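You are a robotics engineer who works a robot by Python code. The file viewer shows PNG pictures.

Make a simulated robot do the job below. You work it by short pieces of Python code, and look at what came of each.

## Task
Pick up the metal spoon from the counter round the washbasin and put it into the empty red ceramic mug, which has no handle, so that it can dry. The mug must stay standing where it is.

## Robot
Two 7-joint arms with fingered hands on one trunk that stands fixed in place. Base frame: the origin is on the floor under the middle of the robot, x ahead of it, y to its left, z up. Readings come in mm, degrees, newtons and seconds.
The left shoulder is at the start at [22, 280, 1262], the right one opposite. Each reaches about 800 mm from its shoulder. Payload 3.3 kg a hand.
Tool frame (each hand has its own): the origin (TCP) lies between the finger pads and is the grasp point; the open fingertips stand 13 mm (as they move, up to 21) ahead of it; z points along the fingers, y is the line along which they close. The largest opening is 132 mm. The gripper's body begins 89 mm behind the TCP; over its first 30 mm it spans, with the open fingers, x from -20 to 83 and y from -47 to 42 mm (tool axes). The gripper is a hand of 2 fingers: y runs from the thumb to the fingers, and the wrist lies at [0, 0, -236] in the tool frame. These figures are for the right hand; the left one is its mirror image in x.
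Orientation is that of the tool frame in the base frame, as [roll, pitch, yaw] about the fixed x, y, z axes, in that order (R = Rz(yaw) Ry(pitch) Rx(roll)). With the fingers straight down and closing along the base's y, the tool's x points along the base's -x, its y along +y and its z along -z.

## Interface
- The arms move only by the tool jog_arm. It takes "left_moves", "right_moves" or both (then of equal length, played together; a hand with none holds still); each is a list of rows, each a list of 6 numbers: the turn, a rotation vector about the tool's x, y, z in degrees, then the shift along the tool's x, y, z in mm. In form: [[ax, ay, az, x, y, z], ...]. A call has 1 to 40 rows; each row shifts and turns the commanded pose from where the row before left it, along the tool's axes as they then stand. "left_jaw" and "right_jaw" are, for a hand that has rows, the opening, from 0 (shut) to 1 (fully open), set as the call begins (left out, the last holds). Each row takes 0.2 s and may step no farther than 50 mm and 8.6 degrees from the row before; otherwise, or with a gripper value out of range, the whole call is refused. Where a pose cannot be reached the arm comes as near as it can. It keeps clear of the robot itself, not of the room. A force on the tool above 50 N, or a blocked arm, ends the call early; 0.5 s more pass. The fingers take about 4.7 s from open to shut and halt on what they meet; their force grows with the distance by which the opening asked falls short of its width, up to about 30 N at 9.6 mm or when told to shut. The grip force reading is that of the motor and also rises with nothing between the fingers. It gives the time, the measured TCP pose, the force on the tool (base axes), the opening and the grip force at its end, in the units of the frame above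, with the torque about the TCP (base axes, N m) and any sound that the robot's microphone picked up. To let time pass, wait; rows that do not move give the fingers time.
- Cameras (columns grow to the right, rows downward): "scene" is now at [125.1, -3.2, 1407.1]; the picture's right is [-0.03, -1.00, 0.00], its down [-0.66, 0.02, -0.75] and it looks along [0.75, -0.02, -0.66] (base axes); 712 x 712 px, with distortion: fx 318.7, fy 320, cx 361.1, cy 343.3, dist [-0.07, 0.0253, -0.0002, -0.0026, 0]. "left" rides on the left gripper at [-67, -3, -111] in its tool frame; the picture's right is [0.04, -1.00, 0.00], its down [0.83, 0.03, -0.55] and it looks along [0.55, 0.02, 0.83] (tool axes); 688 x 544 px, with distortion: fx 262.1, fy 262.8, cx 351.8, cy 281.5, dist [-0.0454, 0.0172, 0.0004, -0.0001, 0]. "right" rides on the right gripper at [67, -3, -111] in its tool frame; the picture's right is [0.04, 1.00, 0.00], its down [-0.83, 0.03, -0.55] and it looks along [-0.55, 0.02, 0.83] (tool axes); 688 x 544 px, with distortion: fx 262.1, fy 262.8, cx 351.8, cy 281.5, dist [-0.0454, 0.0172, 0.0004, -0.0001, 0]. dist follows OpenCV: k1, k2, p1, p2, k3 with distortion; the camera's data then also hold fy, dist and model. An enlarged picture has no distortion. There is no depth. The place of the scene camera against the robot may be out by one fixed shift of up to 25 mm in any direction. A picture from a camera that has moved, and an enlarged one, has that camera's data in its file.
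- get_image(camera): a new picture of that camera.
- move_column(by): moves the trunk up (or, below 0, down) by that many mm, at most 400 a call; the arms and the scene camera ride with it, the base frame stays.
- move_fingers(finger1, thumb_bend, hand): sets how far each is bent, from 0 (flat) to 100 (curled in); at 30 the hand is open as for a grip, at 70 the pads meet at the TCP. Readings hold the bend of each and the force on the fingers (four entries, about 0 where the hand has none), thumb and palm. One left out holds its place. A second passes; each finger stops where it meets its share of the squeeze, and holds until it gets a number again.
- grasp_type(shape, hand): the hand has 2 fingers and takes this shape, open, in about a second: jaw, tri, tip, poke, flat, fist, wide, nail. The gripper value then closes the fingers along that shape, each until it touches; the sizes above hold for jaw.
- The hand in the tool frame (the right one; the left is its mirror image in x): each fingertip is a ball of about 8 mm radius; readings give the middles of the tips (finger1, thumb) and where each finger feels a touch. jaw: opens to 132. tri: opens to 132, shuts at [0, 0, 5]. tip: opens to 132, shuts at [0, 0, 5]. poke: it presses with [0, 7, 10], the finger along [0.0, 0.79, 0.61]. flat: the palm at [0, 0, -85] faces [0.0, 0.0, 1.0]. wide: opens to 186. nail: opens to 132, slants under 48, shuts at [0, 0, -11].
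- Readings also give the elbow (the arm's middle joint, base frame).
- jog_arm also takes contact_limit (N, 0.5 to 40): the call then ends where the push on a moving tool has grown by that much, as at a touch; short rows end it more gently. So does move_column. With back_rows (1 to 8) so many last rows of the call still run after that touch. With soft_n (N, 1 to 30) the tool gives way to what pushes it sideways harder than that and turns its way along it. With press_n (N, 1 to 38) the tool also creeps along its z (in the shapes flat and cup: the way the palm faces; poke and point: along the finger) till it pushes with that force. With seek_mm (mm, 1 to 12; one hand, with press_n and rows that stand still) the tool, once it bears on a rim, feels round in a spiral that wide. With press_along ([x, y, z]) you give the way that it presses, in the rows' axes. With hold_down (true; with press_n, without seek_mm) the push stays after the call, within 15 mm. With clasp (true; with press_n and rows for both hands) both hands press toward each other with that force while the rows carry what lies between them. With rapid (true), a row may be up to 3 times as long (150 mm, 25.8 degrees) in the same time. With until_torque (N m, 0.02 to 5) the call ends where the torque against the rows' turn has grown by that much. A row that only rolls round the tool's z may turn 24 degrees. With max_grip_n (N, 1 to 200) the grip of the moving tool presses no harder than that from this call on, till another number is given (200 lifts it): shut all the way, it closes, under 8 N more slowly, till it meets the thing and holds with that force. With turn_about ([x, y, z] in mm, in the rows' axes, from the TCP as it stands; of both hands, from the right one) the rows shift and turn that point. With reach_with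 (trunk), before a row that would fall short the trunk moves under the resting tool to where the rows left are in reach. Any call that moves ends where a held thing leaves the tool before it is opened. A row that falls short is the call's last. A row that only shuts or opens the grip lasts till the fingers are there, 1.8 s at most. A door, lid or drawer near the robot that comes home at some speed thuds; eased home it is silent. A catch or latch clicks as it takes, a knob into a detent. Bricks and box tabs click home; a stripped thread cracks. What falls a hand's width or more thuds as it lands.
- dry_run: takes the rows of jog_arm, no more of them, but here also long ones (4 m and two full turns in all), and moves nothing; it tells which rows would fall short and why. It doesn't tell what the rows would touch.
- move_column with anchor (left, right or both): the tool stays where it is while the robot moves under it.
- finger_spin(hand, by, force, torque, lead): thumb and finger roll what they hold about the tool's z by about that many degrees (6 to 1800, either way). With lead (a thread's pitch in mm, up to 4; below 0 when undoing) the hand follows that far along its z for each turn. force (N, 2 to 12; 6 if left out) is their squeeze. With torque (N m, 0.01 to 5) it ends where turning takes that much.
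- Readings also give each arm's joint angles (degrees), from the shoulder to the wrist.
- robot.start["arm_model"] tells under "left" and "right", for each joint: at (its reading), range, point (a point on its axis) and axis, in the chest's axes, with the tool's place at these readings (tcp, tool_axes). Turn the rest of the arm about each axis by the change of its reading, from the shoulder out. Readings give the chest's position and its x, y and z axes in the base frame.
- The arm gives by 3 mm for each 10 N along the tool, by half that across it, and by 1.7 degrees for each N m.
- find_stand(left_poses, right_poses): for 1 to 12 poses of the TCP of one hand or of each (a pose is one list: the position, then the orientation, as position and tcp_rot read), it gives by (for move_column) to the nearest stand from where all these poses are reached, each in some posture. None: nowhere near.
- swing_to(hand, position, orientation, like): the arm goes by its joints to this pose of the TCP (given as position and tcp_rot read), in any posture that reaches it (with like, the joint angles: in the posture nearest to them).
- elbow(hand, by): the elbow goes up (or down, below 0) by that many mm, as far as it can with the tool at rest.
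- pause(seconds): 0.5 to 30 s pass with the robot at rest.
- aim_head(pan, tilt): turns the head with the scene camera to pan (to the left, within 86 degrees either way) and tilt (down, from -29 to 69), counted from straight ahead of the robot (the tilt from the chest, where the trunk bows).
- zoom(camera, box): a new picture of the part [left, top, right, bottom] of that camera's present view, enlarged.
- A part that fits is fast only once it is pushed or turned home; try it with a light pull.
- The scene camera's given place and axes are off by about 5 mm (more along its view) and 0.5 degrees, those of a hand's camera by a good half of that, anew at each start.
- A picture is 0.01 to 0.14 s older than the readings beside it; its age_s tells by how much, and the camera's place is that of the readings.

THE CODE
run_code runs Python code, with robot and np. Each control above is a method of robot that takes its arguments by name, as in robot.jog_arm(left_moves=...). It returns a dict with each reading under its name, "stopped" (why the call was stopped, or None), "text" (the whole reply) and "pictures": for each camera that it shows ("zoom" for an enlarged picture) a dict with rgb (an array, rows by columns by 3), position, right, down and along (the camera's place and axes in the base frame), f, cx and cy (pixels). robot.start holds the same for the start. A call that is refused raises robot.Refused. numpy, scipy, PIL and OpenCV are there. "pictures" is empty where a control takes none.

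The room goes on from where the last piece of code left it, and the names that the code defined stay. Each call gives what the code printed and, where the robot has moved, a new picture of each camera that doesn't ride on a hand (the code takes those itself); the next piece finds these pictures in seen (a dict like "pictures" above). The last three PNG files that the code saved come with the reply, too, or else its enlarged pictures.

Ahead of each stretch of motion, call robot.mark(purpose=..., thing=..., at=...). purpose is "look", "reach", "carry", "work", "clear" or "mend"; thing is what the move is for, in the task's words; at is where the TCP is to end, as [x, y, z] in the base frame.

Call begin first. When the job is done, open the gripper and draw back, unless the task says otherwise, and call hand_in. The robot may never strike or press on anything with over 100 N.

Request:
begin()

```text
The code runs in /workdir/runs/start0.
clock: 0.0
left_position: [480.3, 221.8, 1183.1]
left_tcp_rot: [-179.9, 0.0, 179.9]
left_ft_force: [-0.1, 0.7, -0.3]
left_wrist_torque: [0.0, -0.02, 0.0]
left_gripper_width: 131.9
left_finger_force: 0.1
left_shape: jaw
left_bend: [30.0, 30.0]
left_finger forces: [0.2, 0.1, 0.0, 0.0, 0.1, 0.0]
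left_fingertips: [[-0.1, 74.4, 4.4], [-0.1, -74.4, 4.5]]
left_joint angles: [131.0, -3.4, -145.5, 47.0, -84.6, 66.3, -148.2]
left_elbow: [258.1, 243.2, 1431.6]
right_position: [324.7, -119.9, 1141.5]
right_tcp_rot: [179.9, -0.1, 179.9]
right_ft_force: [0.8, -0.3, -0.2]
right_wrist_torque: [0.01, -0.01, 0.0]
right_gripper_width: 132.0
right_finger_force: 0.1
right_shape: jaw
right_bend: [30.0, 30.0]
right_finger forces: [0.0, 0.0, 0.0, 0.1, 0.0, 0.0]
right_fingertips: [[0.6, 73.9, 5.4], [-0.5, -74.4, 5.2]]
right_joint angles: [128.4, 13.5, -94.7, 106.0, -83.7, 36.2, 93.1]
right_elbow: [253.0, -322.1, 1438.7]
trunk travel left (down, up): [-543.0, 217.0]
chest position: [6.9, 0.3, 1262.2]
chest axes: [[0.9999, 0.0, -0.0155], [0.0, 1.0, 0.0], [0.0155, 0.0, 0.9999]]
head pan, tilt: [-1.7, 41.0]
at 0 s; pictures: scene
```

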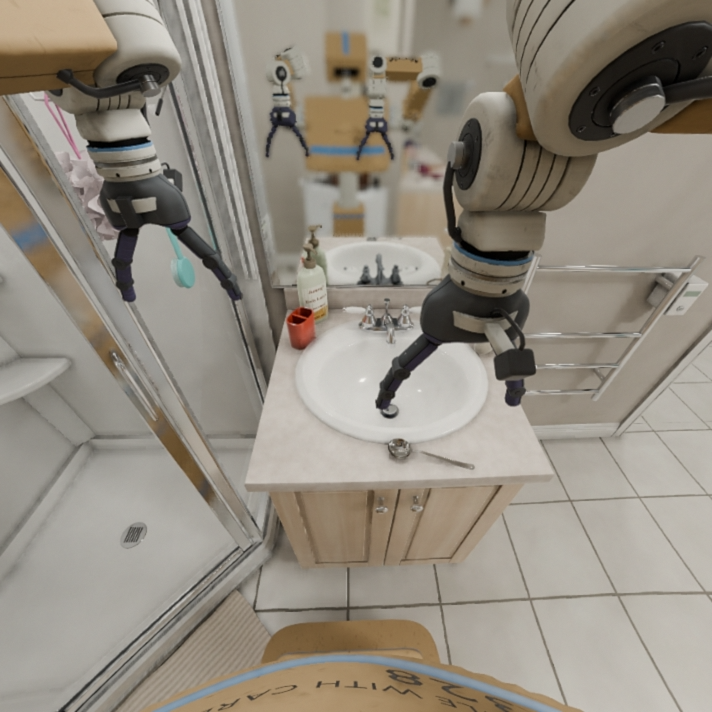

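```python
from PIL import Image
import json
print(robot.start.keys())
s=robot.start['pictures']['scene']
print({k:v for k,v in s.items() if k!='rgb'})
z1=robot.zoom(camera='scene',box=[370,400,490,520])['pictures']['zoom']
z2=robot.zoom(camera='scene',box=[250,260,370,380])['pictures']['zoom']
r0=robot.get_image(camera='right')['pictures']['right']
l0=robot.get_image(camera='left')['pictures']['left']
for p in (z1,z2,r0,l0): print({k:v for k,v in p.items() if k!='rgb'},p['rgb'].shape)
Image.fromarray(z1['rgb']).save('a.png');Image.fromarray(z2['rgb']).save('b.png')
Image.fromarray(np.hstack([l0['rgb'],r0['rgb']])).save('c.png')
print(robot.start['arm_model'])
```

```text
dict_keys(['stopped', 'text', 'clock', 'left_position', 'left_tcp_rot', 'left_ft_force', 'left_wrist_torque', 'left_gripper_width', 'left_finger_force', 'left_shape', 'left_bend', 'left_finger forces', 'left_fingertips', 'left_joint angles', 'left_elbow', 'right_position', 'right_tcp_rot', 'right_ft_force', 'right_wrist_torque', 'right_gripper_width', 'right_finger_force', 'right_shape', 'right_bend', 'right_finger forces', 'right_fingertips', 'right_joint angles', 'right_elbow', 'trunk travel left (down, up)', 'chest position', 'chest axes', 'head pan, tilt', 'pictures', 'arm_model'])
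{'position': array([ 125.1,   -3.2, 1407.1]), 'right': array([-3.020e-02, -9.995e-01,  1.000e-04]), 'down': array([-0.6593,  0.0199, -0.7516]), 'along': array([ 0.7513, -0.0228, -0.6596]), 'f': 318.7, 'cx': 361.1, 'cy': 343.3, 'fy': 320.0, 'dist': array([-0.07  ,  0.0253, -0.0002, -0.0026,  0.    ]), 'model': 'radial', 'age_s': 0.039}
{'position': array([ 125.1,   -3.2, 1407.1]), 'right': array([-3.020e-02, -9.995e-01,  1.000e-04]), 'down': array([-0.6593,  0.0199, -0.7516]), 'along': array([ 0.7513, -0.0228, -0.6596]), 'f': 1814.6, 'cx': -49.6, 'cy': -322.6, 'age_s': 0.039} (712, 712, 3)
{'position': array([ 125.1,   -3.2, 1407.1]), 'right': array([-3.020e-02, -9.995e-01,  1.000e-04]), 'down': array([-0.6593,  0.0199, -0.7516]), 'along': array([ 0.7513, -0.0228, -0.6596]), 'f': 1873.8, 'cx': 659.2, 'cy': 494.3, 'age_s': 0.039} (712, 712, 3)
{'position': array([ 260. , -121.9, 1253.1]), 'right': array([-0.041 ,  0.9992, -0.0014]), 'down': array([0.8335, 0.035 , 0.5514]), 'along': array([ 0.551 ,  0.0214, -0.8343]), 'f': 262.1, 'cx': 351.8, 'cy': 281.5, 'fy': 262.8, 'dist': array([-0.0454,  0.0172,  0.0004, -0.0001,  0.    ]), 'model': 'radial', 'age_s': 0.031} (544, 688, 3)
{'position': array([ 547.9,  217.6, 1295.2]), 'right': array([-0.0447, -0.999 ,  0.0018]), 'down': array([-0.8328,  0.0382,  0.5523]), 'along': array([-0.5517,  0.0231, -0.8336]), 'f': 262.1, 'cx': 351.8, 'cy': 281.5, 'fy': 262.8, 'dist': array([-0.0454,  0.0172,  0.0004, -0.0001,  0.    ]), 'model': 'radial', 'age_s': 0.018} (544, 688, 3)
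{'left': {'at': [131.0, -3.39, -145.48, 46.95, -84.57, 66.28, -148.18], 'range': [[-66.0, 170.0], [-23.0, 147.0], [-147.0, 147.0], [2.0, 144.0], [-84.0, 84.0], [-115.0, 115.0], [-172.0, 172.0]], 'point': [[14.9, 214.2, 0.9], [14.9, 280.2, 0.9], [80.5, 275.1, 58.4], [248.2, 247.0, 174.3], [430.2, 166.9, 196.4], [465.0, 221.8, 168.5], [466.1, 221.7, 113.5]], 'axis': [[0.0, -1.0, 0.0], [-0.659, 0.0, 0.7521], [-0.7508, 0.059, -0.6579], [0.4101, 0.8225, -0.3942], [-0.1952, -0.343, -0.9188], [-0.8481, 0.5296, -0.0175], [-0.0194, 0.002, 0.9998]], 'slides': [False, False, False, False, False, False, False], 'tcp': [469.6, 221.3, -67.8], 'tool_axes': [[-0.9998, 0.0028, -0.0194], [0.0028, 1.0, -0.0019], [0.0194, -0.002, -0.9998]]}, 'right': {'at': [128.36, 13.5, -94.7, 106.03, -83.65, 36.22, 93.08], 'range': [[-66.0, 170.0], [-23.0, 147.0], [-147.0, 147.0], [2.0, 144.0], [-84.0, 84.0], [-115.0, 115.0], [-172.0, 172.0]], 'point': [[14.9, -214.1, 0.9], [14.9, -280.2, 0.9], [81.3, -300.6, 53.9], [242.9, -320.7, 179.8], [268.1, -122.3, 179.2], [310.9, -120.1, 122.9], [311.9, -120.2, 67.9]], 'axis': [[0.0, -1.0, 0.0], [0.6237, 0.0, -0.7817], [0.7601, -0.2334, 0.6065], [-0.6066, 0.0798, 0.791], [0.7949, 0.0433, 0.6052], [-0.0531, 0.9986, -0.0017], [0.018, -0.0007, -0.9998]], 'slides': [False, False, False, False, False, False, False], 'tcp': [315.2, -120.3, -113.5], 'tool_axes': [[-0.9998, 0.0006, -0.018], [0.0006, 1.0, -0.0007], [0.018, -0.0007, -0.9998]]}}
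at 0 s; pictures: a.png, b.png, c.png
```

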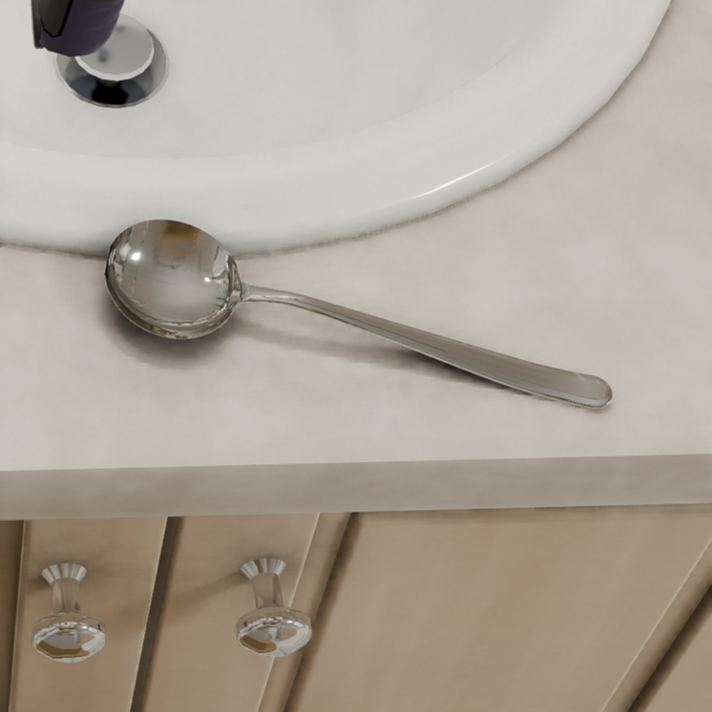

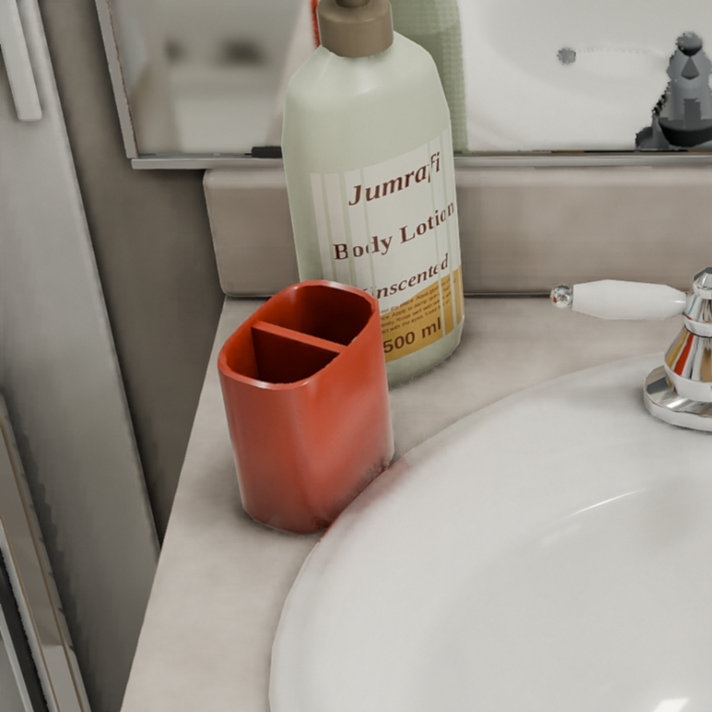

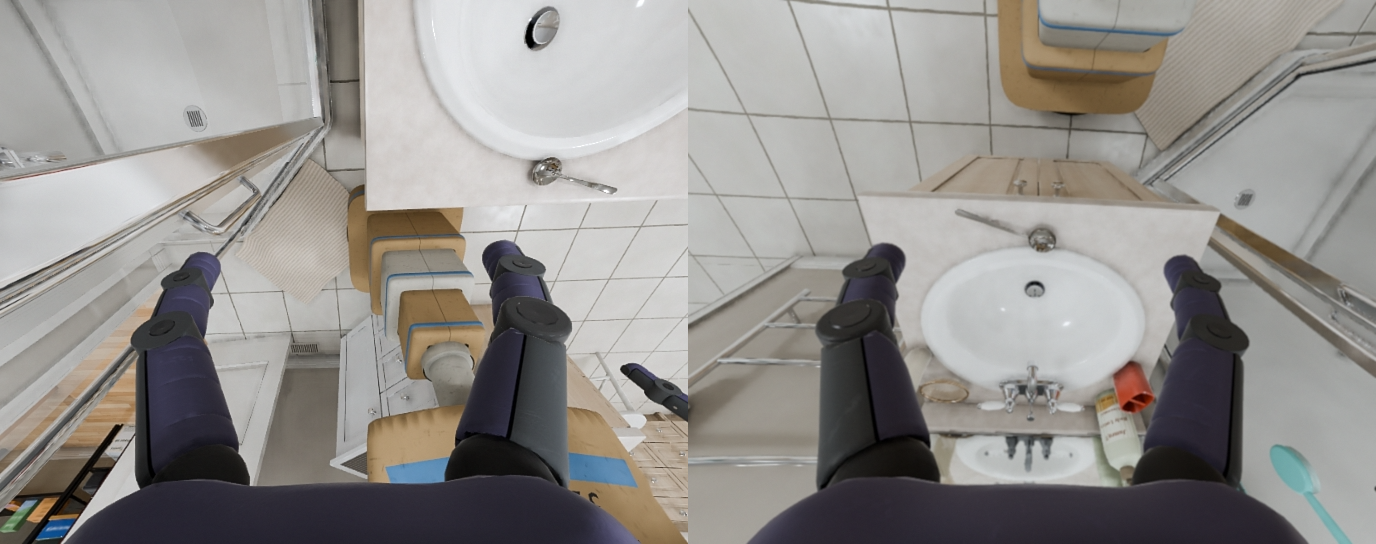

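```python
zr1=robot.zoom(camera='right',box=[255,165,380,290])['pictures']['zoom']
zr2=robot.zoom(camera='right',box=[390,340,490,440])['pictures']['zoom']
zl1=robot.zoom(camera='left',box=[518,125,628,235])['pictures']['zoom']
for p,n in ((zr1,'a'),(zr2,'b'),(zl1,'c')):
    print({k:v for k,v in p.items() if k!='rgb'},p['rgb'].shape)
    Image.fromarray(p['rgb']).save(n+'.png')
```

```text
{'position': array([ 260. , -121.9, 1253.1]), 'right': array([-0.041 ,  0.9992, -0.0014]), 'down': array([0.8335, 0.035 , 0.5514]), 'along': array([ 0.551 ,  0.0214, -0.8343]), 'f': 1122.8, 'cx': 493.2, 'cy': 504.8, 'age_s': 0.031} (541, 688, 3)
{'position': array([ 260. , -121.9, 1253.1]), 'right': array([-0.041 ,  0.9992, -0.0014]), 'down': array([0.8335, 0.035 , 0.5514]), 'along': array([ 0.551 ,  0.0214, -0.8343]), 'f': 1376.1, 'cx': -127.7, 'cy': -307.2, 'age_s': 0.031} (541, 688, 3)
{'position': array([ 547.9,  217.6, 1295.2]), 'right': array([-0.0447, -0.999 ,  0.0018]), 'down': array([-0.8328,  0.0382,  0.5523]), 'along': array([-0.5517,  0.0231, -0.8336]), 'f': 1246.8, 'cx': -736.2, 'cy': 765.9, 'age_s': 0.018} (541, 688, 3)
at 0 s; pictures: a.png, b.png, c.png
```

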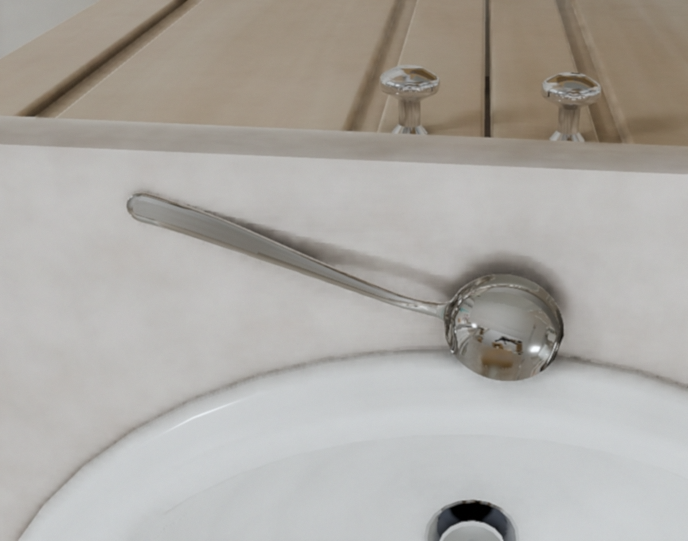

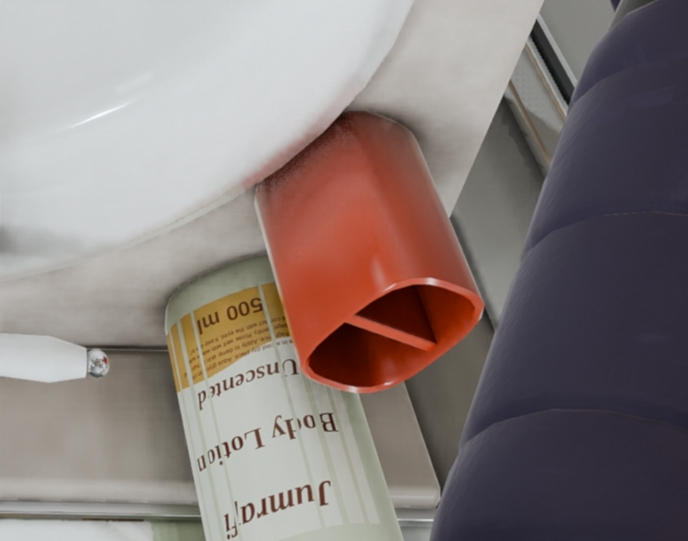

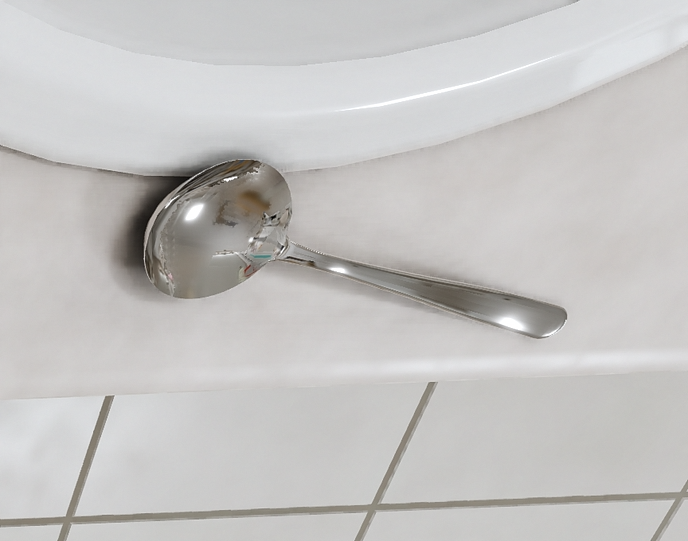

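```python
import cv2
from scipy.spatial.transform import Rotation as Rot, Slerp
np.set_printoptions(precision=2,suppress=True,linewidth=150)
def ray(p,uv):
    u,v=uv
    fy=p.get('fy',p['f'])
    if 'dist' in p:
        K=np.array([[p['f'],0,p['cx']],[0,fy,p['cy']],[0,0,1]])
        x,y=cv2.undistortPoints(np.array([[[u,v]]],float),K,np.array(p['dist']))[0,0]
    else:
        x=(u-p['cx'])/p['f'];y=(v-p['cy'])/fy
    d=x*np.array(p['right'])+y*np.array(p['down'])+np.array(p['along'])
    return np.array(p['position'],float),d/np.linalg.norm(d)
def proj(p,P):
    P=np.atleast_2d(np.array(P,float))-np.array(p['position'])
    c=np.stack([P@np.array(p['right']),P@np.array(p['down']),P@np.array(p['along'])],1)
    K=np.array([[p['f'],0,p['cx']],[0,p.get('fy',p['f']),p['cy']],[0,0,1]])
    return cv2.projectPoints(c,np.zeros(3),np.zeros(3),K,np.array(p.get('dist',np.zeros(5)),float))[0][:,0].squeeze()
def tri(*obs):
    A=np.zeros((3,3));b=np.zeros(3);rs=[]
    for p,uv in obs:
        o,d=ray(p,uv);M=np.eye(3)-np.outer(d,d);A+=M;b+=M@o;rs.append((M,o))
    X=np.linalg.solve(A,b)
    return X,np.array([np.linalg.norm(M@(X-o)) for M,o in rs])
def onz(p,uv,z):
    o,d=ray(p,uv);return o+d*(z-o[2])/d[2]
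pts={'tip':((612,396),(127,205),(566,322)),'neck':((243,292),(445,312),(284,251)),'bowlc':((172,277),(505,328),(217,229))}
for k,(a,b,c) in pts.items():
    print(k,tri((z1,a),(zr1,b),(zl1,c)),tri((zr1,b),(zl1,c)))
print('drain',tri((z1,(112,45)),(r0,(346,292)),(l0,(545,27))))
print('corner',tri((s,(246,484)),(r0,(530,211)),(l0,(366,209))))
print('div1',tri((z2,(254,324)),(zr2,(435,346))))
print('div2',tri((z2,(347,349)),(zr2,(349,319))))
print('tap',tri((z2,(561,296)),(zr2,(98,363))))
```

```text
tip (array([ 411.05, -245.15,  831.79]), array([13.59, 12.12,  2.55])) (array([ 409.47, -259.12,  821.98]), array([0.91, 0.91]))
neck (array([ 444.3 , -124.24,  843.77]), array([12.24, 10.41,  2.46])) (array([ 442.82, -133.61,  836.68]), array([0.96, 0.96]))
bowlc (array([ 451.85, -100.75,  840.83]), array([11.88, 10.03,  2.56])) (array([ 450.33, -109.46,  833.75]), array([0.67, 0.67]))
drain (array([ 653.97, -109.61,  706.93]), array([13.53, 11.84,  2.29]))
corner (array([393.8 , 197.69, 819.08]), array([8.77, 8.1 , 1.96]))
div1 (array([856.95, 166.74, 881.63]), array([3.2, 3.2]))
div2 (array([833.01, 119.96, 884.01]), array([3.49, 3.49]))
tap (array([912.92,  20.4 , 858.07]), array([5.9, 5.9]))
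at 0 s; pictures: none, as the robot has not moved
```

```python
zs3=robot.zoom(camera='scene',box=[220,430,340,550])['pictures']['zoom']
zr3=robot.zoom(camera='right',box=[470,165,580,255])['pictures']['zoom']
zl3=robot.zoom(camera='left',box=[330,150,440,240])['pictures']['zoom']
for p,n in ((zs3,'a'),(zr3,'b'),(zl3,'c')):
    Image.fromarray(p['rgb']).save(n+'.png')
```

```text
at 0 s; pictures: a.png, b.png, c.png
```

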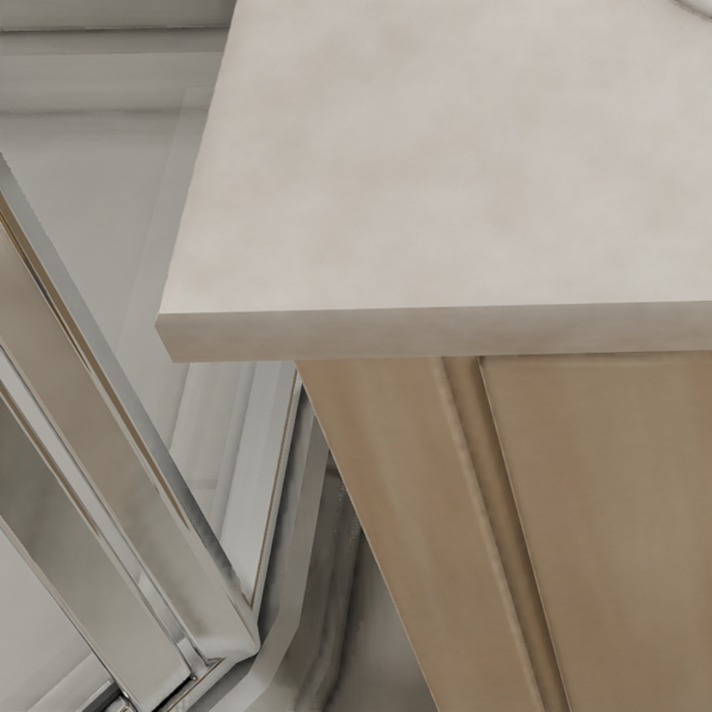

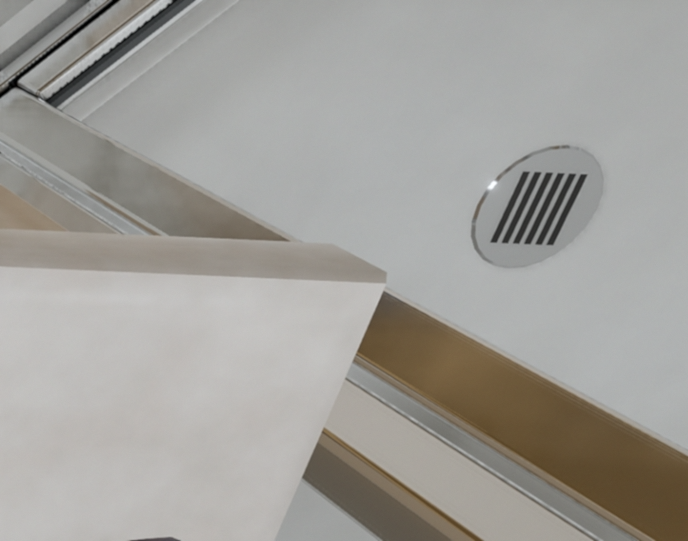

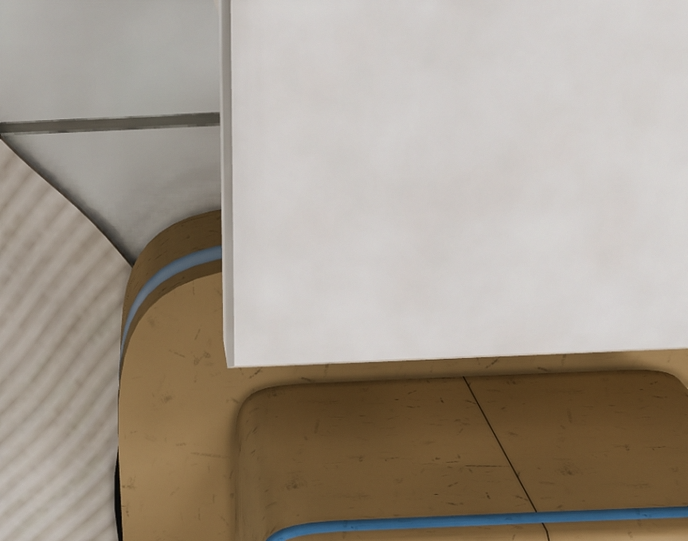

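```python
from scipy.optimize import least_squares
def Rm(rpy): return Rot.from_euler('xyz',rpy,degrees=True).as_matrix()
st=robot.start
tips=[]
for h in ('left','right'):
    for t in st[h+'_fingertips']:
        tips.append(np.array(st[h+'_position'])+Rm(st[h+'_tcp_rot'])@np.array(t))
print(np.array(tips),proj(s,tips))
print(tri((zr3,(385,283)),(zl3,(234,362))))
za=robot.zoom(camera='scene',box=[110,220,260,370])['pictures']['zoom']
zb=robot.zoom(camera='scene',box=[365,300,545,480])['pictures']['zoom']
for p,n in ((za,'a'),(zb,'b')):
    im=p['rgb'].copy()
    for q in proj(p,tips):
        cv2.circle(im,tuple(int(x) for x in q),3,(255,0,0),-1)
    Image.fromarray(im).save(n+'.png')
```

```text
[[ 480.53  296.19 1178.57]
 [ 480.27  147.39 1178.73]
 [ 324.22  -45.99 1136.23]
 [ 325.06 -194.29 1136.17]] [[127.04 300.43]
 [237.97 297.71]
 [396.43 412.42]
 [533.34 406.97]]
(array([390.48, 195.17, 816.94]), array([0.97, 0.97]))
at 0 s; pictures: a.png, b.png
```

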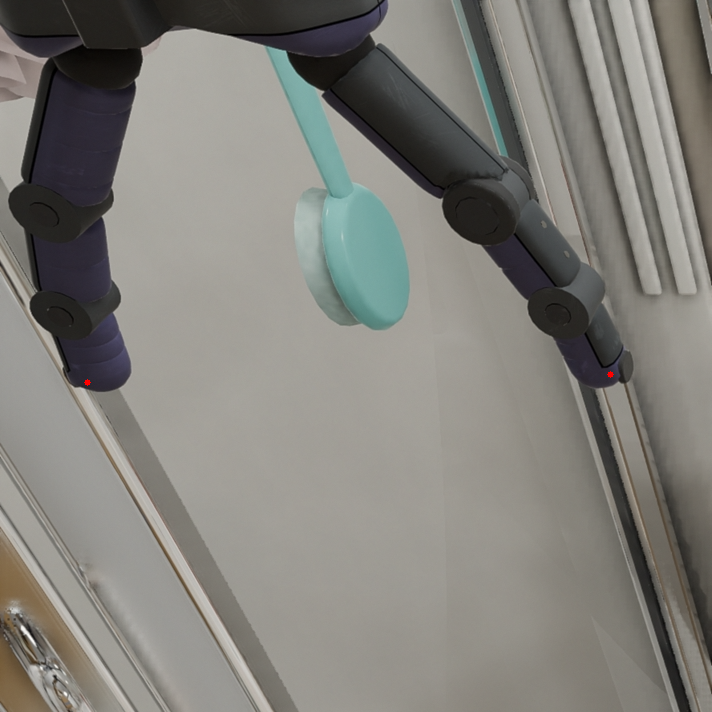

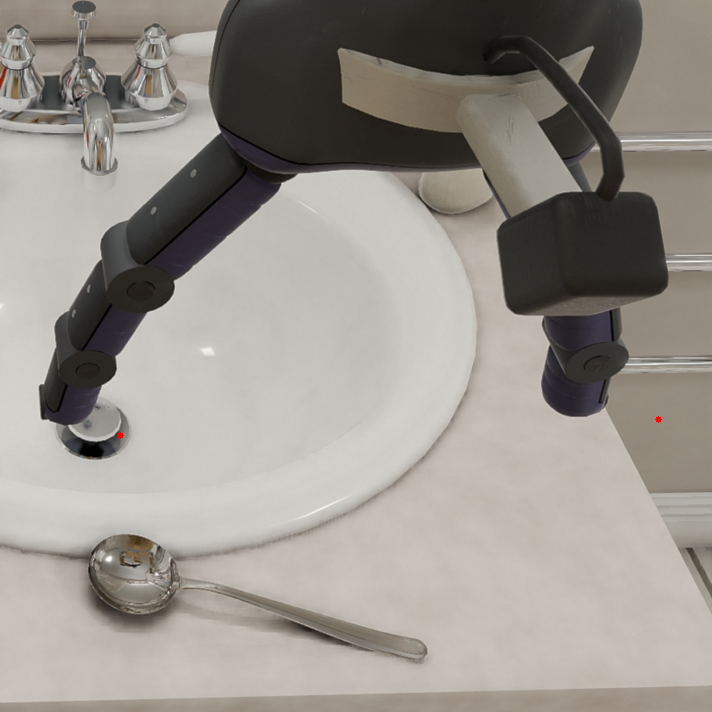

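```python
def corr(p,x):
    q=dict(p);R=Rot.from_rotvec(np.radians(x[3:6])).as_matrix()
    q['position']=np.array(p['position'])+x[:3]
    for k in ('right','down','along'): q[k]=R@np.array(p[k])
    return q
obs={'tip':[('s',z1,(612,396)),('r',zr1,(127,205)),('l',zl1,(566,322))],
'neck':[('s',z1,(243,292)),('r',zr1,(445,312)),('l',zl1,(284,251))],
'bowl':[('s',z1,(172,277)),('r',zr1,(505,328)),('l',zl1,(217,229))],
'corner':[('s',zs3,(160,314)),('r',zr3,(385,283)),('l',zl3,(234,362))],
'corner2':[('s',zs3,(173,362)),('r',zr3,(331,243))],
'drain':[('s',z1,(112,45)),('r',r0,(346,292)),('l',l0,(545,27))],
'div1':[('s',z2,(254,324)),('r',zr2,(435,346))],
'div2':[('s',z2,(347,349)),('r',zr2,(349,319))],
'tap':[('s',z2,(561,296)),('r',zr2,(98,363))],
'shdrain':[('s',s,(134,535)),('r',zr3,(539,208)),('l',l0,(195,118))]}
fixed=[(za,(101,362),tips[0]),(za,(598,360),tips[1]),(zb,(72,396),tips[2]),(zb,(574,385),tips[3])]
names=list(obs)
X0=np.array([tri(*[(p,uv) for _,p,uv in obs[n]])[0] for n in names])
def res(v):
    C={'s':v[0:6],'r':v[6:12],'l':v[12:18]};X=v[18:].reshape(-1,3)
    r=[C['s'][:3]/15,C['s'][3:]/0.4,C['r'][:3]/2,C['r'][3:]/0.25,C['l'][:3]/2,C['l'][3:]/0.25]
    for n,P in zip(names,X):
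        for c,p,uv in obs[n]:
            r.append((proj(corr(p,C[c]),P)-uv)/p['f']/0.002)
    for p,uv,P in fixed: r.append((proj(corr(p,C['s']),P)-uv)/p['f']/0.005)
    return np.concatenate(r)
sol=least_squares(res,np.r_[np.zeros(18),X0.ravel()])
print(sol.cost,sol.x[:18].reshape(3,6))
for n,P in zip(names,sol.x[18:].reshape(-1,3)): print(n,P)
Cs,Cr,Cl=sol.x[:18].reshape(3,6)
print(sol.fun[-8:])
```

```text
9.119586208579447 [[-22.42 -10.03   8.71  -0.49  -0.3    0.09]
 [ -0.24   1.57  -2.28   0.15   0.31   0.12]
 [ -1.09   1.07  -0.53   0.04  -0.07  -0.21]]
tip [ 406.73 -255.87  821.05]
neck [ 440.21 -131.14  835.32]
bowl [ 447.85 -107.13  832.49]
corner [388.15 197.63 814.23]
corner2 [386.02 199.34 782.29]
drain [ 652.61 -115.68  697.47]
div1 [815.78 149.97 904.31]
div2 [787.31 103.55 910.73]
tap [850.5    8.21 894.62]
shdrain [558.79 881.47   9.54]
[-0.12  0.58  0.11  0.29 -0.7   0.34 -0.36  0.34]
at 0 s; pictures: none, as the robot has not moved
```

```python
z2c=corr(z2,Cs);zr2c=corr(zr2,Cr);z1c=corr(z1,Cs);zr1c=corr(zr1,Cr);zl1c=corr(zl1,Cl);sc=corr(s,Cs);r0c=corr(r0,Cr);l0c=corr(l0,Cl)
print('base scene',[onz(z2c,uv,815) for uv in [(243,508),(270,528),(305,534),(330,524),(393,460)]])
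print('base right',[onz(zr2c,uv,815) for uv in [(412,132),(380,116),(350,112),(256,188)]])
rimS=[(218,360),(228,377),(262,387),(295,387),(320,374),(352,346),(376,316),(376,298),(345,284),(310,280),(285,290),(248,320)]
rimR=[(484,305),(470,289),(430,279),(400,281),(375,296),(345,318),(303,355),(302,373),(330,387),(365,393),(400,383),(440,352),(475,325)]
for z in (900,910,920):
    print(z,np.array([onz(z2c,uv,z) for uv in rimS])[:,:2].T,np.array([onz(zr2c,uv,z) for uv in rimR])[:,:2].T,sep='\n')
print('bottle base',[onz(z2c,uv,815) for uv in [(390,387),(440,368),(462,340)]],[onz(zr2c,uv,815) for uv in [(265,254),(200,275),(166,300)]])
print('back corner',onz(z2c,(226,296),815),onz(z2c,(500,295),815),onz(zr2c,(130,348),815))
# spoon
for nm,a,b,c in [('tip',(612,396),(127,205),(566,322)),('neck',(243,292),(445,312),(284,251))]:
    print(nm,tri((z1c,a),(zr1c,b),(zl1c,c)))
# centre line by plane
cl_s=[(243,292),(270,294),(300,300),(350,317),(400,334),(450,353),(500,370),(550,383),(590,391),(612,396)]
cl_r=[(445,312),(420,307),(400,301),(350,282),(300,263),(250,243),(200,224),(150,209),(127,205)]
cl_l=[(284,251),(310,259),(340,267),(400,283),(450,297),(500,310),(540,319),(566,322)]
A=np.array([406.7,-255.9,821]);B=np.array([447.85,-107.1,832.5])
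u=(B-A);u[2]=0;u/=np.linalg.norm(u);n=np.array([u[1],-u[0],0])
print(u,np.degrees(np.arctan2(u[1],u[0])))
for p,cl in ((z1c,cl_s),(zr1c,cl_r)):
    out=[]
    for uv in cl:
        o,d=ray(p,uv);P=o+d*((A-o)@n)/(d@n);out.append([(P-A)@u,P[2]])
    print(np.array(out).T)
print('bowl',[onz(z1c,uv,833) for uv in [(106,265),(240,290),(165,219),(178,338)]])
print('bowl',[onz(zr1c,uv,833) for uv in [(564,340),(446,315),(497,274),(510,381)]])
```

```text
base scene [array([788.35, 163.37, 815.  ]), array([773.6, 148.5, 815. ]), array([768.99, 131.33, 815.  ]), array([775.92, 120.18, 815.  ]), array([823.26,  93.79, 815.  ])]
base right [array([784.01, 161.32, 815.  ]), array([773.31, 143.21, 815.  ]), array([771.09, 128.34, 815.  ]), array([828.6 ,  94.88, 815.  ])]
900
[[794.02 781.15 773.49 773.23 782.66 803.72 827.27 842.   853.95 857.61 849.37 825.06]
 [163.91 157.52 141.26 126.51 116.36 103.93  94.91  96.16 112.04 129.21 140.21 154.53]]
[[791.58 780.49 774.22 776.12 787.07 803.42 831.87 845.89 856.51 860.7  852.02 827.1  806.24]
 [166.22 156.99 138.12 125.8  117.81 108.68  96.46  99.03 114.16 131.24 145.17 156.75 166.5 ]]
910
[[780.62 768.   760.49 760.23 769.48 790.13 813.23 827.67 839.39 842.98 834.9  811.05]
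 [160.48 154.21 138.27 123.8  113.85 101.66  92.81  94.04 109.61 126.45 137.24 151.27]]
[[776.42 765.65 759.55 761.4  772.04 787.92 815.56 829.18 839.5  843.57 835.14 810.93 790.67]
 [158.06 149.09 130.75 118.79 111.02 102.15  90.28  92.78 107.48 124.07 137.61 148.85 158.33]]
920
[[767.21 754.84 747.48 747.23 756.3  776.54 799.18 813.33 824.82 828.34 820.42 797.05]
 [157.05 150.9  135.27 121.09 111.34  99.39  90.72  91.92 107.18 123.69 134.26 148.02]]
[[761.26 750.8  744.89 746.68 757.01 772.42 799.25 812.48 822.49 826.44 818.26 794.76 775.09]
 [149.89 141.18 123.39 111.77 104.23  95.62  84.1   86.53 100.8  116.9  130.04 140.95 150.15]]
bottle base [array([882.86, 100.01, 815.  ]), array([898.85,  74.9 , 815.  ]), array([923.67,  64.53, 815.  ])] [array([881.21, 109.93, 815.  ]), array([900.35,  79.49, 815.  ]), array([922.9 ,  65.22, 815.  ])]
back corner [967.13 197.45 815.  ] [965.6   45.54 815.  ] [967.7   52.52 815.  ]
tip (array([ 406.63, -255.78,  820.88]), array([0.84, 0.47, 0.42]))
neck (array([ 440.16, -131.09,  835.22]), array([0.41, 0.15, 0.29]))
[0.27 0.96 0.  ] 74.54144592292157
[[129.3  120.09 109.66  91.76  73.9   55.84  38.04  20.83   7.5    0.13]
 [832.85 835.36 835.77 832.08 828.39 823.46 819.79 818.66 819.27 819.22]]
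[[129.41 119.17 110.96  90.25  69.56  48.72  28.04   8.37   0.18]
 [833.23 835.58 835.54 831.65 827.75 822.89 819.   819.03 821.84]]
bowl [array([452.78, -83.85, 833.  ]), array([ 441.87, -130.3 ,  833.  ]), array([ 470.9 , -107.15,  833.  ]), array([ 424.22, -106.13,  833.  ])]
bowl [array([451.44, -82.71, 833.  ]), array([ 442.57, -130.75,  833.  ]), array([ 424.44, -111.13,  833.  ]), array([ 470.88, -103.65,  833.  ])]
at 0 s; pictures: none, as the robot has not moved
```

```python
def vline(p,uvs):
    # vertical plane through camera containing the picture points
    out=[]
    for uv in uvs:
        o,d=ray(p,uv);out.append(np.degrees(np.arctan2(d[1],d[0])))
    return o[:2],np.array(out)
print(vline(sc,[(0,170),(120,345),(240,520)]),vline(sc,[(0,225),(100,350),(238,540)]),vline(sc,[(0,140),(130,320),(260,535)]))
print(vline(l0c,[(0,185),(200,143),(315,120)]),vline(l0c,[(0,290),(200,175),(315,128)]))
print(vline(r0c,[(535,222),(687,305)]),vline(r0c,[(527,240),(687,360)]))
for z in (60,100,140): print(z,onz(sc,(255,545),z),onz(l0c,(322,122),z),onz(r0c,(458,184),z))
def frame(zdir,xdir):
    z=np.array(zdir,float);z/=np.linalg.norm(z);x=np.array(xdir,float);x-=z*(x@z);x/=np.linalg.norm(x)
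    return np.stack([x,np.cross(z,x),z],1)
def rpy(R): return Rot.from_matrix(R).as_euler('xyz',degrees=True)
Z=np.array([0,0,1.])
G=A+u*105;G[2]=832
def graspR(h,t):
    t=np.radians(t);return frame(-Z*np.cos(t)-u*np.sin(t),-u if h=='left' else u)
def placeR(h,t,az):
    t=np.radians(t);a=np.radians(az);f=np.array([np.cos(a),np.sin(a),0])
    return frame(f*np.cos(t)-Z*np.sin(t),-Z if h=='left' else Z)
import warnings;warnings.filterwarnings('ignore')
for h,azs in (('left',(-20,0,20)),('right',(15,35))):
  for t in (5,20,35):
    for az in azs:
        poses=[list(G)+list(rpy(graspR(h,t))),[787,137,930]+list(rpy(placeR(h,t,az))),[787,137,1040]+list(rpy(placeR(h,t,az)))]
        o=[]
        for ps in (poses[:1],poses[1:],poses):
            r=robot.find_stand(**{h+'_poses':[[float(x) for x in p] for p in ps]})
            o.append(r.get('by'))
        print(h,t,az,o)
print(r)
```

```text
(array([102.68, -13.23]), array([44.56, 44.11, 43.03])) (array([102.68, -13.23]), array([47.73, 46.91, 47.03])) (array([102.68, -13.23]), array([42.95, 40.93, 40.19]))
(array([546.81, 218.67]), array([97.06, 96.95, 99.19])) (array([546.81, 218.67]), array([110.05, 106.53, 109.  ]))
(array([ 259.76, -120.33]), array([66.18, 67.12])) (array([ 259.76, -120.33]), array([61.34, 61.04]))
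60 [503.14 366.85  60.  ] [514.09 340.42  60.  ] [504.54 361.41  60.  ]
100 [491.32 355.63 100.  ] [515.15 336.47 100.  ] [496.32 345.22 100.  ]
140 [479.51 344.42 140.  ] [516.21 332.53 140.  ] [488.1  329.04 140.  ]
left 5 -20 [None, -300.0, None]
left 5 0 [None, -300.0, None]
left 5 20 [None, None, None]
left 20 -20 [None, None, None]
left 20 0 [None, None, None]
left 20 20 [None, None, None]
left 35 -20 [None, None, None]
left 35 0 [None, None, None]
left 35 20 [None, None, None]
right 5 15 [-100.0, None, None]
right 5 35 [-100.0, None, None]
right 20 15 [-100.0, None, None]
right 20 35 [-100.0, None, None]
right 35 15 [None, None, None]
right 35 35 [None, None, None]
{'stopped': None, 'text': 'by: None', 'by': None, 'pictures': {}}
at 0 s; pictures: scene
```

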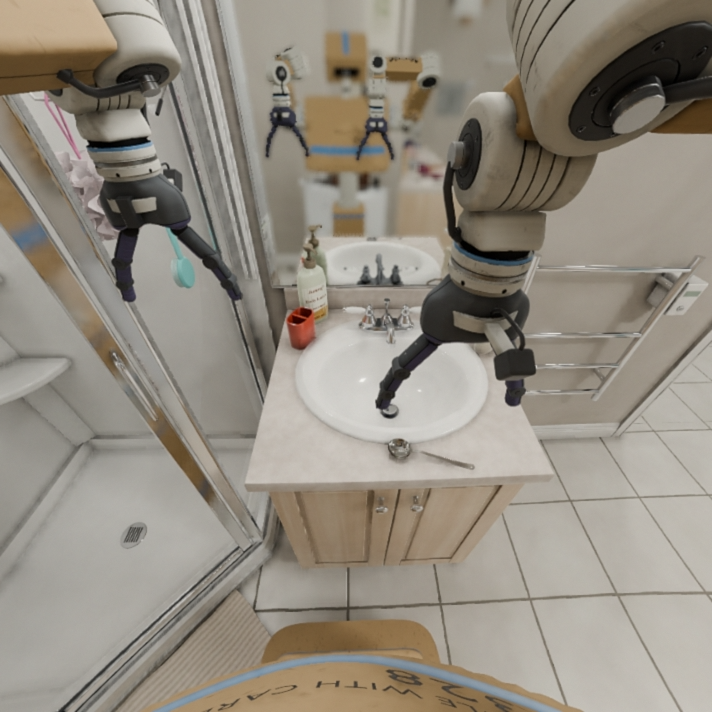

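```python
import time
def fs(h,*poses):
    return robot.find_stand(**{h+'_poses':[[float(x) for x in list(P)+list(rpy(R))] for P,R in poses]})['by']
t0=time.time()
for z in (700,830,930,1040,1200):
    print('L',z,[(x,fs('left',([x,137,z],placeR('left',0,-10)))) for x in (700,740,770,800,830,860,900)])
print(time.time()-t0)
for z in (830,930,1040):
    print('R',z,[(x,fs('right',([x,137,z],placeR('right',0,30)))) for x in (660,700,740,770,800)])
print(time.time()-t0)
```

```text
L 700 [(700, -400.0), (740, -500.0), (770, -500.0), (800, -500.0), (830, -500.0), (860, None), (900, None)]
L 830 [(700, -300.0), (740, -400.0), (770, -500.0), (800, -500.0), (830, -500.0), (860, None), (900, None)]
L 930 [(700, -300.0), (740, -400.0), (770, -400.0), (800, -400.0), (830, None), (860, None), (900, None)]
L 1040 [(700, -200.0), (740, -300.0), (770, -300.0), (800, -300.0), (830, None), (860, None), (900, None)]
L 1200 [(700, -100.0), (740, -100.0), (770, -100.0), (800, None), (830, None), (860, None), (900, None)]
1.8859763145446777
R 830 [(660, -400.0), (700, -500.0), (740, None), (770, None), (800, None)]
R 930 [(660, -400.0), (700, -400.0), (740, None), (770, None), (800, None)]
R 1040 [(660, -300.0), (700, None), (740, None), (770, None), (800, None)]
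2.761796712875366
at 0 s; pictures: scene
```

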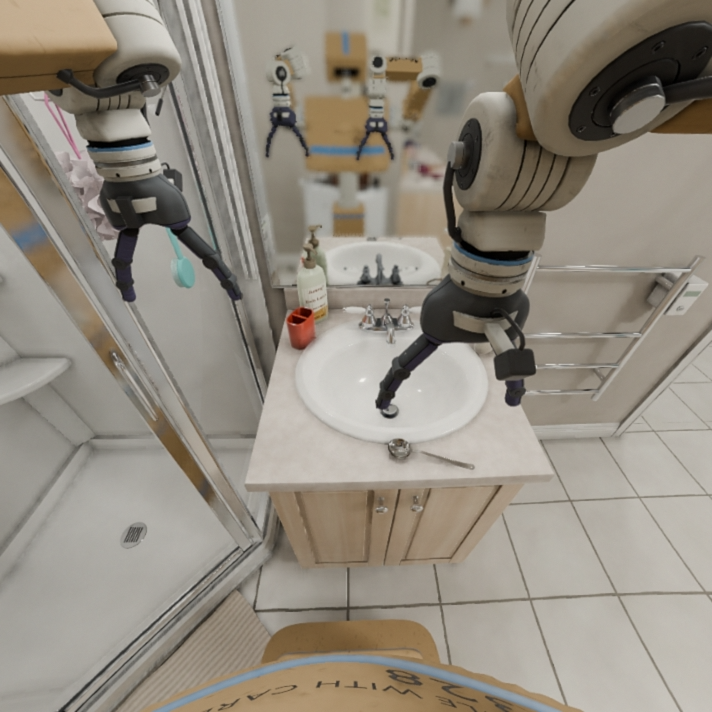

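```python
print('door handle',tri((sc,(117,357)),(l0c,(218,231))),tri((sc,(156,418)),(l0c,(256,192))))
def graspR2(t,ph,yaw=0):
    R=graspR('left',t)
    # roll about the spoon's axis so that the wrist comes toward the robot
    R=Rot.from_rotvec(-u*np.radians(ph)).as_matrix()@R
    return Rot.from_rotvec(Z*np.radians(yaw)).as_matrix()@R
for t in (10,15,20,25,30,40):
    print(t,[(ph,(G-236*graspR2(t,ph)[:,2]).round().tolist(),fs('left',(G,graspR2(t,ph)))) for ph in (5,10,15,20,25)])
for t in (0,10,15,20,25,30):
    print(t,[(x,fs('left',([x,137,928],placeR('left',t,-12)),([x-15,137,1035],placeR('left',t,-12)))) for x in (760,770,780,790)])
```

```text
door handle (array([ 461.62,  345.81, 1080.69]), array([5.35, 5.35])) (array([459.29, 354.  , 929.01]), array([0.51, 0.51]))
10 [(5, [426.0, -110.0, 1064.0], None), (10, [407.0, -104.0, 1061.0], None), (15, [388.0, -99.0, 1056.0], None), (20, [369.0, -94.0, 1050.0], None), (25, [351.0, -89.0, 1043.0], None)]
15 [(5, [432.0, -91.0, 1059.0], None), (10, [413.0, -85.0, 1056.0], None), (15, [394.0, -80.0, 1052.0], None), (20, [376.0, -75.0, 1046.0], None), (25, [358.0, -70.0, 1039.0], None)]
20 [(5, [438.0, -72.0, 1053.0], None), (10, [419.0, -67.0, 1050.0], None), (15, [401.0, -62.0, 1046.0], None), (20, [383.0, -57.0, 1040.0], None), (25, [366.0, -52.0, 1033.0], None)]
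25 [(5, [443.0, -54.0, 1045.0], None), (10, [425.0, -49.0, 1043.0], None), (15, [408.0, -44.0, 1039.0], None), (20, [391.0, -39.0, 1033.0], -300.0), (25, [374.0, -34.0, 1026.0], -200.0)]
30 [(5, [449.0, -36.0, 1036.0], None), (10, [432.0, -32.0, 1033.0], -200.0), (15, [415.0, -27.0, 1029.0], -300.0), (20, [399.0, -22.0, 1024.0], -300.0), (25, [383.0, -18.0, 1017.0], -300.0)]
40 [(5, [460.0, -4.0, 1012.0], -300.0), (10, [445.0, -0.0, 1010.0], -300.0), (15, [430.0, 4.0, 1007.0], -300.0), (20, [416.0, 8.0, 1002.0], -300.0), (25, [401.0, 12.0, 996.0], -300.0)]
0 [(760, -400.0), (770, -400.0), (780, -400.0), (790, -400.0)]
10 [(760, -300.0), (770, -300.0), (780, -300.0), (790, -300.0)]
15 [(760, -300.0), (770, -300.0), (780, -300.0), (790, -300.0)]
20 [(760, -300.0), (770, -300.0), (780, -300.0), (790, None)]
25 [(760, -200.0), (770, -200.0), (780, None), (790, None)]
30 [(760, -200.0), (770, None), (780, None), (790, None)]
at 0 s; pictures: scene
```

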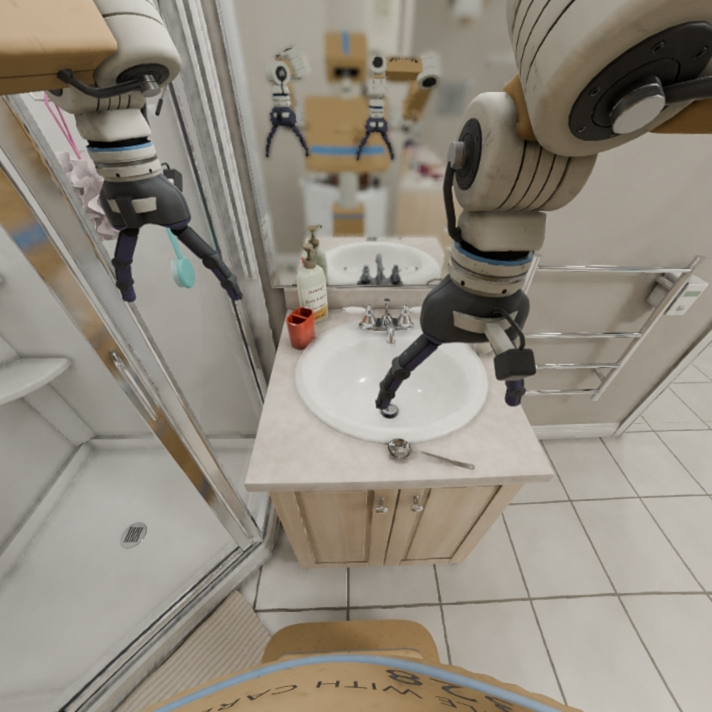

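```python
AM=robot.start['arm_model']
def fk(h,q,cp,ca):
    m=AM[h];R=np.eye(3);t=np.zeros(3);pts=[]
    for i in range(7):
        p=np.array(m['point'][i]);a=np.array(m['axis'][i]);a=a/np.linalg.norm(a)
        pts.append(R@p+t)
        Ri=cv2.Rodrigues(a*np.radians(q[i]-m['at'][i]))[0]
        t=R@(p-Ri@p)+t;R=R@Ri
    P=R@np.array(m['tcp'])+t;T=R@np.array(m['tool_axes']).T
    C=np.array(ca).T
    return C@P+cp,C@T,np.array(pts)@C.T+cp
cp0=np.array(st['chest position']);ca0=np.array(st['chest axes'])
print(fk('left',st['left_joint angles'],cp0,ca0))
def ik(h,P,R,q0,cp,ca,w=0.02):
    rg=np.array(AM[h]['range']);q0=np.clip(q0,rg[:,0]+.01,rg[:,1]-.01)
    def f(q):
        p,T,_=fk(h,q,cp,ca)
        return np.r_[p-P,np.degrees(Rot.from_matrix(T@R.T).as_rotvec())*4,w*(q-q0)]
    so=least_squares(f,q0,bounds=(rg[:,0],rg[:,1]),max_nfev=60)
    return so.x,np.linalg.norm(so.fun[:6])
G=A+u*110;G[2]=833
rng=np.random.default_rng(0);rg=np.array(AM['left']['range'])
for dz,dx in ((-200,10),(-300,25)):
  cp=cp0+[dx,0,dz]
  for t,ph in ((30,10),(33,10),(30,15)):
    print(dz,t,ph)
    for k in range(5):
        q,e=ik('left',G,graspR2(t,ph),rng.uniform(rg[:,0],rg[:,1]) if k else np.array(st['left_joint angles']),cp,ca0,0.002)
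        if e<15: print('  ',q.round(),round(e,1),fk('left',q,cp,ca0)[2][3].round())
```

```text
(array([ 475.11,  221.66, 1186.95]), array([[-1.,  0.,  0.],
       [ 0.,  1., -0.],
       [-0., -0., -1.]]), array([[  21.81,  214.5 , 1262.87],
       [  21.81,  280.5 , 1262.87],
       [  88.3 ,  275.38, 1319.35],
       [ 257.78,  247.26, 1432.63],
       [ 440.09,  167.1 , 1451.72],
       [ 474.42,  222.03, 1423.3 ],
       [ 474.61,  221.96, 1368.29]]))
-200 30 10
   [ 98. -16. -96.  50. -57.  21. -33.] 0.0 [ 301.  172. 1095.]
   [ 116.  -21. -141.   64.   -0.   35.   13.] 0.0 [ 280.  159. 1158.]
-200 33 10
   [ 96. -14. -93.  52. -57.  19. -36.] 0.0 [ 307.  184. 1085.]
   [ 94. -14. -89.  50. -60.  17. -39.] 0.0 [ 307.  181. 1080.]
   [ 93. -15. -86.  48. -63.  15. -42.] 0.0 [ 306.  179. 1076.]
-200 30 15
   [ 96. -12. -92.  60. -57.  10. -33.] 0.0 [ 310.  192. 1087.]
   [ 96. -12. -93.  60. -56.  11. -32.] 0.0 [ 310.  193. 1089.]
-300 30 10
   [111. -16. -91.  51. -65.  28. -29.] 0.0 [ 302.  172. 1057.]
-300 33 10
   [108. -14. -87.  53. -65.  25. -31.] 0.0 [ 310.  185. 1046.]
   [105. -15. -79.  48. -72.  19. -37.] 0.0 [ 311.  178. 1036.]
   [ 129.  -17. -138.   68.    7.   41.   22.] 0.0 [ 273.  178. 1118.]
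   [ 116.  -11. -106.   63.  -42.   36.  -12.] 0.0 [ 302.  196. 1078.]
-300 30 15
   [109. -12. -86.  61. -64.  18. -27.] 0.0 [ 312.  192. 1050.]
at 0 s; pictures: none, as the robot has not moved
```

```python
last=dict(st)
def pose(h,r=None):
    r=r or last
    return np.array(r[h+'_position'],float),Rm(r[h+'_tcp_rot'])
def rows_from(P0,R0,Ps,Rs):
    rows=[]
    for P,R in zip(Ps,Rs):
        rows.append([float(x) for x in np.r_[np.degrees(Rot.from_matrix(R0.T@R).as_rotvec()),R0.T@(P-P0)]])
        P0,R0=P,R
    return rows
def ease(n):
    t=np.arange(1,n+1)/n
    return 0.35*t+0.65*(3*t**2-2*t**3)
def line(h,P1,R1,n,start=None):
    P0,R0=start or pose(h);P1=np.array(P1,float)
    if R1 is None:R1=R0
    e=np.clip(ease(n),0,1);sl=Slerp([0,1],Rot.from_matrix([R0,R1]))
    return rows_from(P0,R0,[P0+(P1-P0)*k for k in e],sl(e).as_matrix())
def show(r,h='left'):
    global last
    last=r
    print('stopped',r['stopped'])
    for k in r:
        if k.startswith(h) or k in('clock','chest position','chest axes','trunk travel left (down, up)') or 'sound' in k: print(k,r[k])
Rg=graspR2(30,10)
pre=G-90*Rg[:,2]
print(pre,rpy(Rg))
L=line('left',pre+[0,0,250],Rg,16);Rr=line('right',[290,-400,1150],None,16)
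print(np.abs(np.array(L)).max(0))
print(robot.dry_run(left_moves=L,right_moves=Rr)['text'])
```

```text
[ 434.97 -102.9   909.76] [-168.49  -29.5  -111.18]
[ 2.27  1.57  5.78 18.51 22.2  11.  ]
every row is in reach
left fingertips at the last pose, as now bent (base frame): [[362.0, -86.0, 1144.0], [503.0, -126.0, 1170.0]]
right fingertips at the last pose, as now bent (base frame): [[290.0, -327.0, 1146.0], [290.0, -475.0, 1147.0]]
at 0 s; pictures: scene
```

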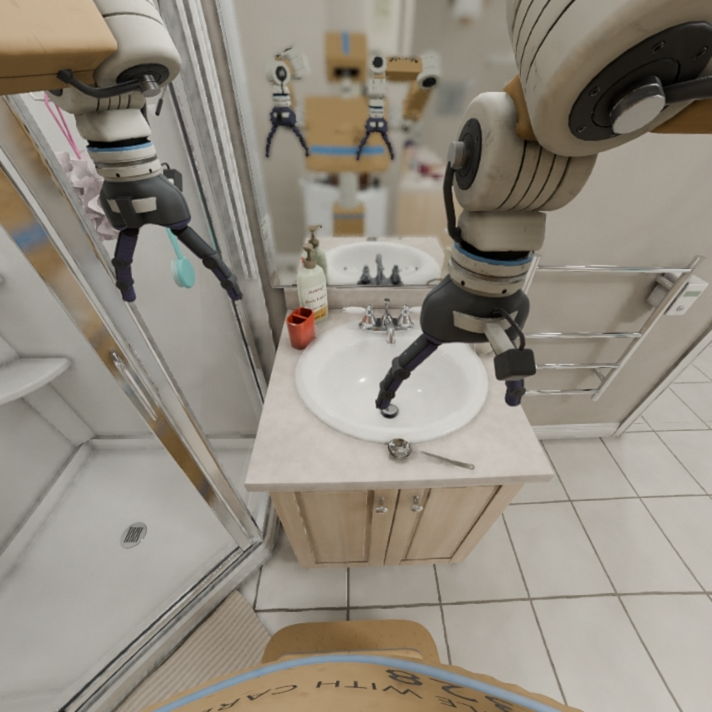

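```python
robot.mark(purpose='reach',thing='metal spoon',at=[float(x) for x in G])
r=robot.jog_arm(left_moves=L,right_moves=Rr,left_jaw=0.22)
show(r);print(r['right_position'],r['right_elbow'])
l1=robot.get_image(camera='left')['pictures']['left']
Image.fromarray(l1['rgb']).save('a.png')
c=proj(l1,A+u*90)
zl4=robot.zoom(camera='left',box=[int(c[0]-90),int(c[1]-72),int(c[0]+90),int(c[1]+72)])['pictures']['zoom'] if c[1]<470 else None
print(c)
if zl4: Image.fromarray(zl4['rgb']).save('b.png')
```

```text
stopped None
clock 4.5
left_position [433.2, -102.4, 1161.5]
left_tcp_rot [-168.2, -29.4, -111.6]
left_ft_force [-0.3, 0.2, -0.5]
left_wrist_torque [-0.01, 0.03, -0.03]
left_gripper_width 28.4
left_finger_force 0.1
left_shape jaw
left_bend [61.0, 62.0]
left_finger forces [0.0, 0.1, 0.1, 0.1, 0.0, 0.1]
left_fingertips [[-0.2, 22.1, 5.0], [-0.2, -23.3, 4.6]]
left_joint angles [113.7, -8.0, -89.3, 55.0, -68.6, 31.0, -32.9]
left_elbow [281.5, 213.4, 1373.2]
left joints allow a turn about the tool's z of [190.0, -220.0]
trunk travel left (down, up) [-543.0, 217.0]
chest position [6.4, -1.7, 1262.6]
chest axes [[0.9999, 0.0, -0.0148], [0.0, 1.0, 0.0018], [0.0148, -0.0018, 0.9999]]
[291.4, -401.6, 1152.6] [98.7, -497.7, 1443.1]
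[314.64  72.13]
at 4 s; pictures: scene, a.png, b.png
```

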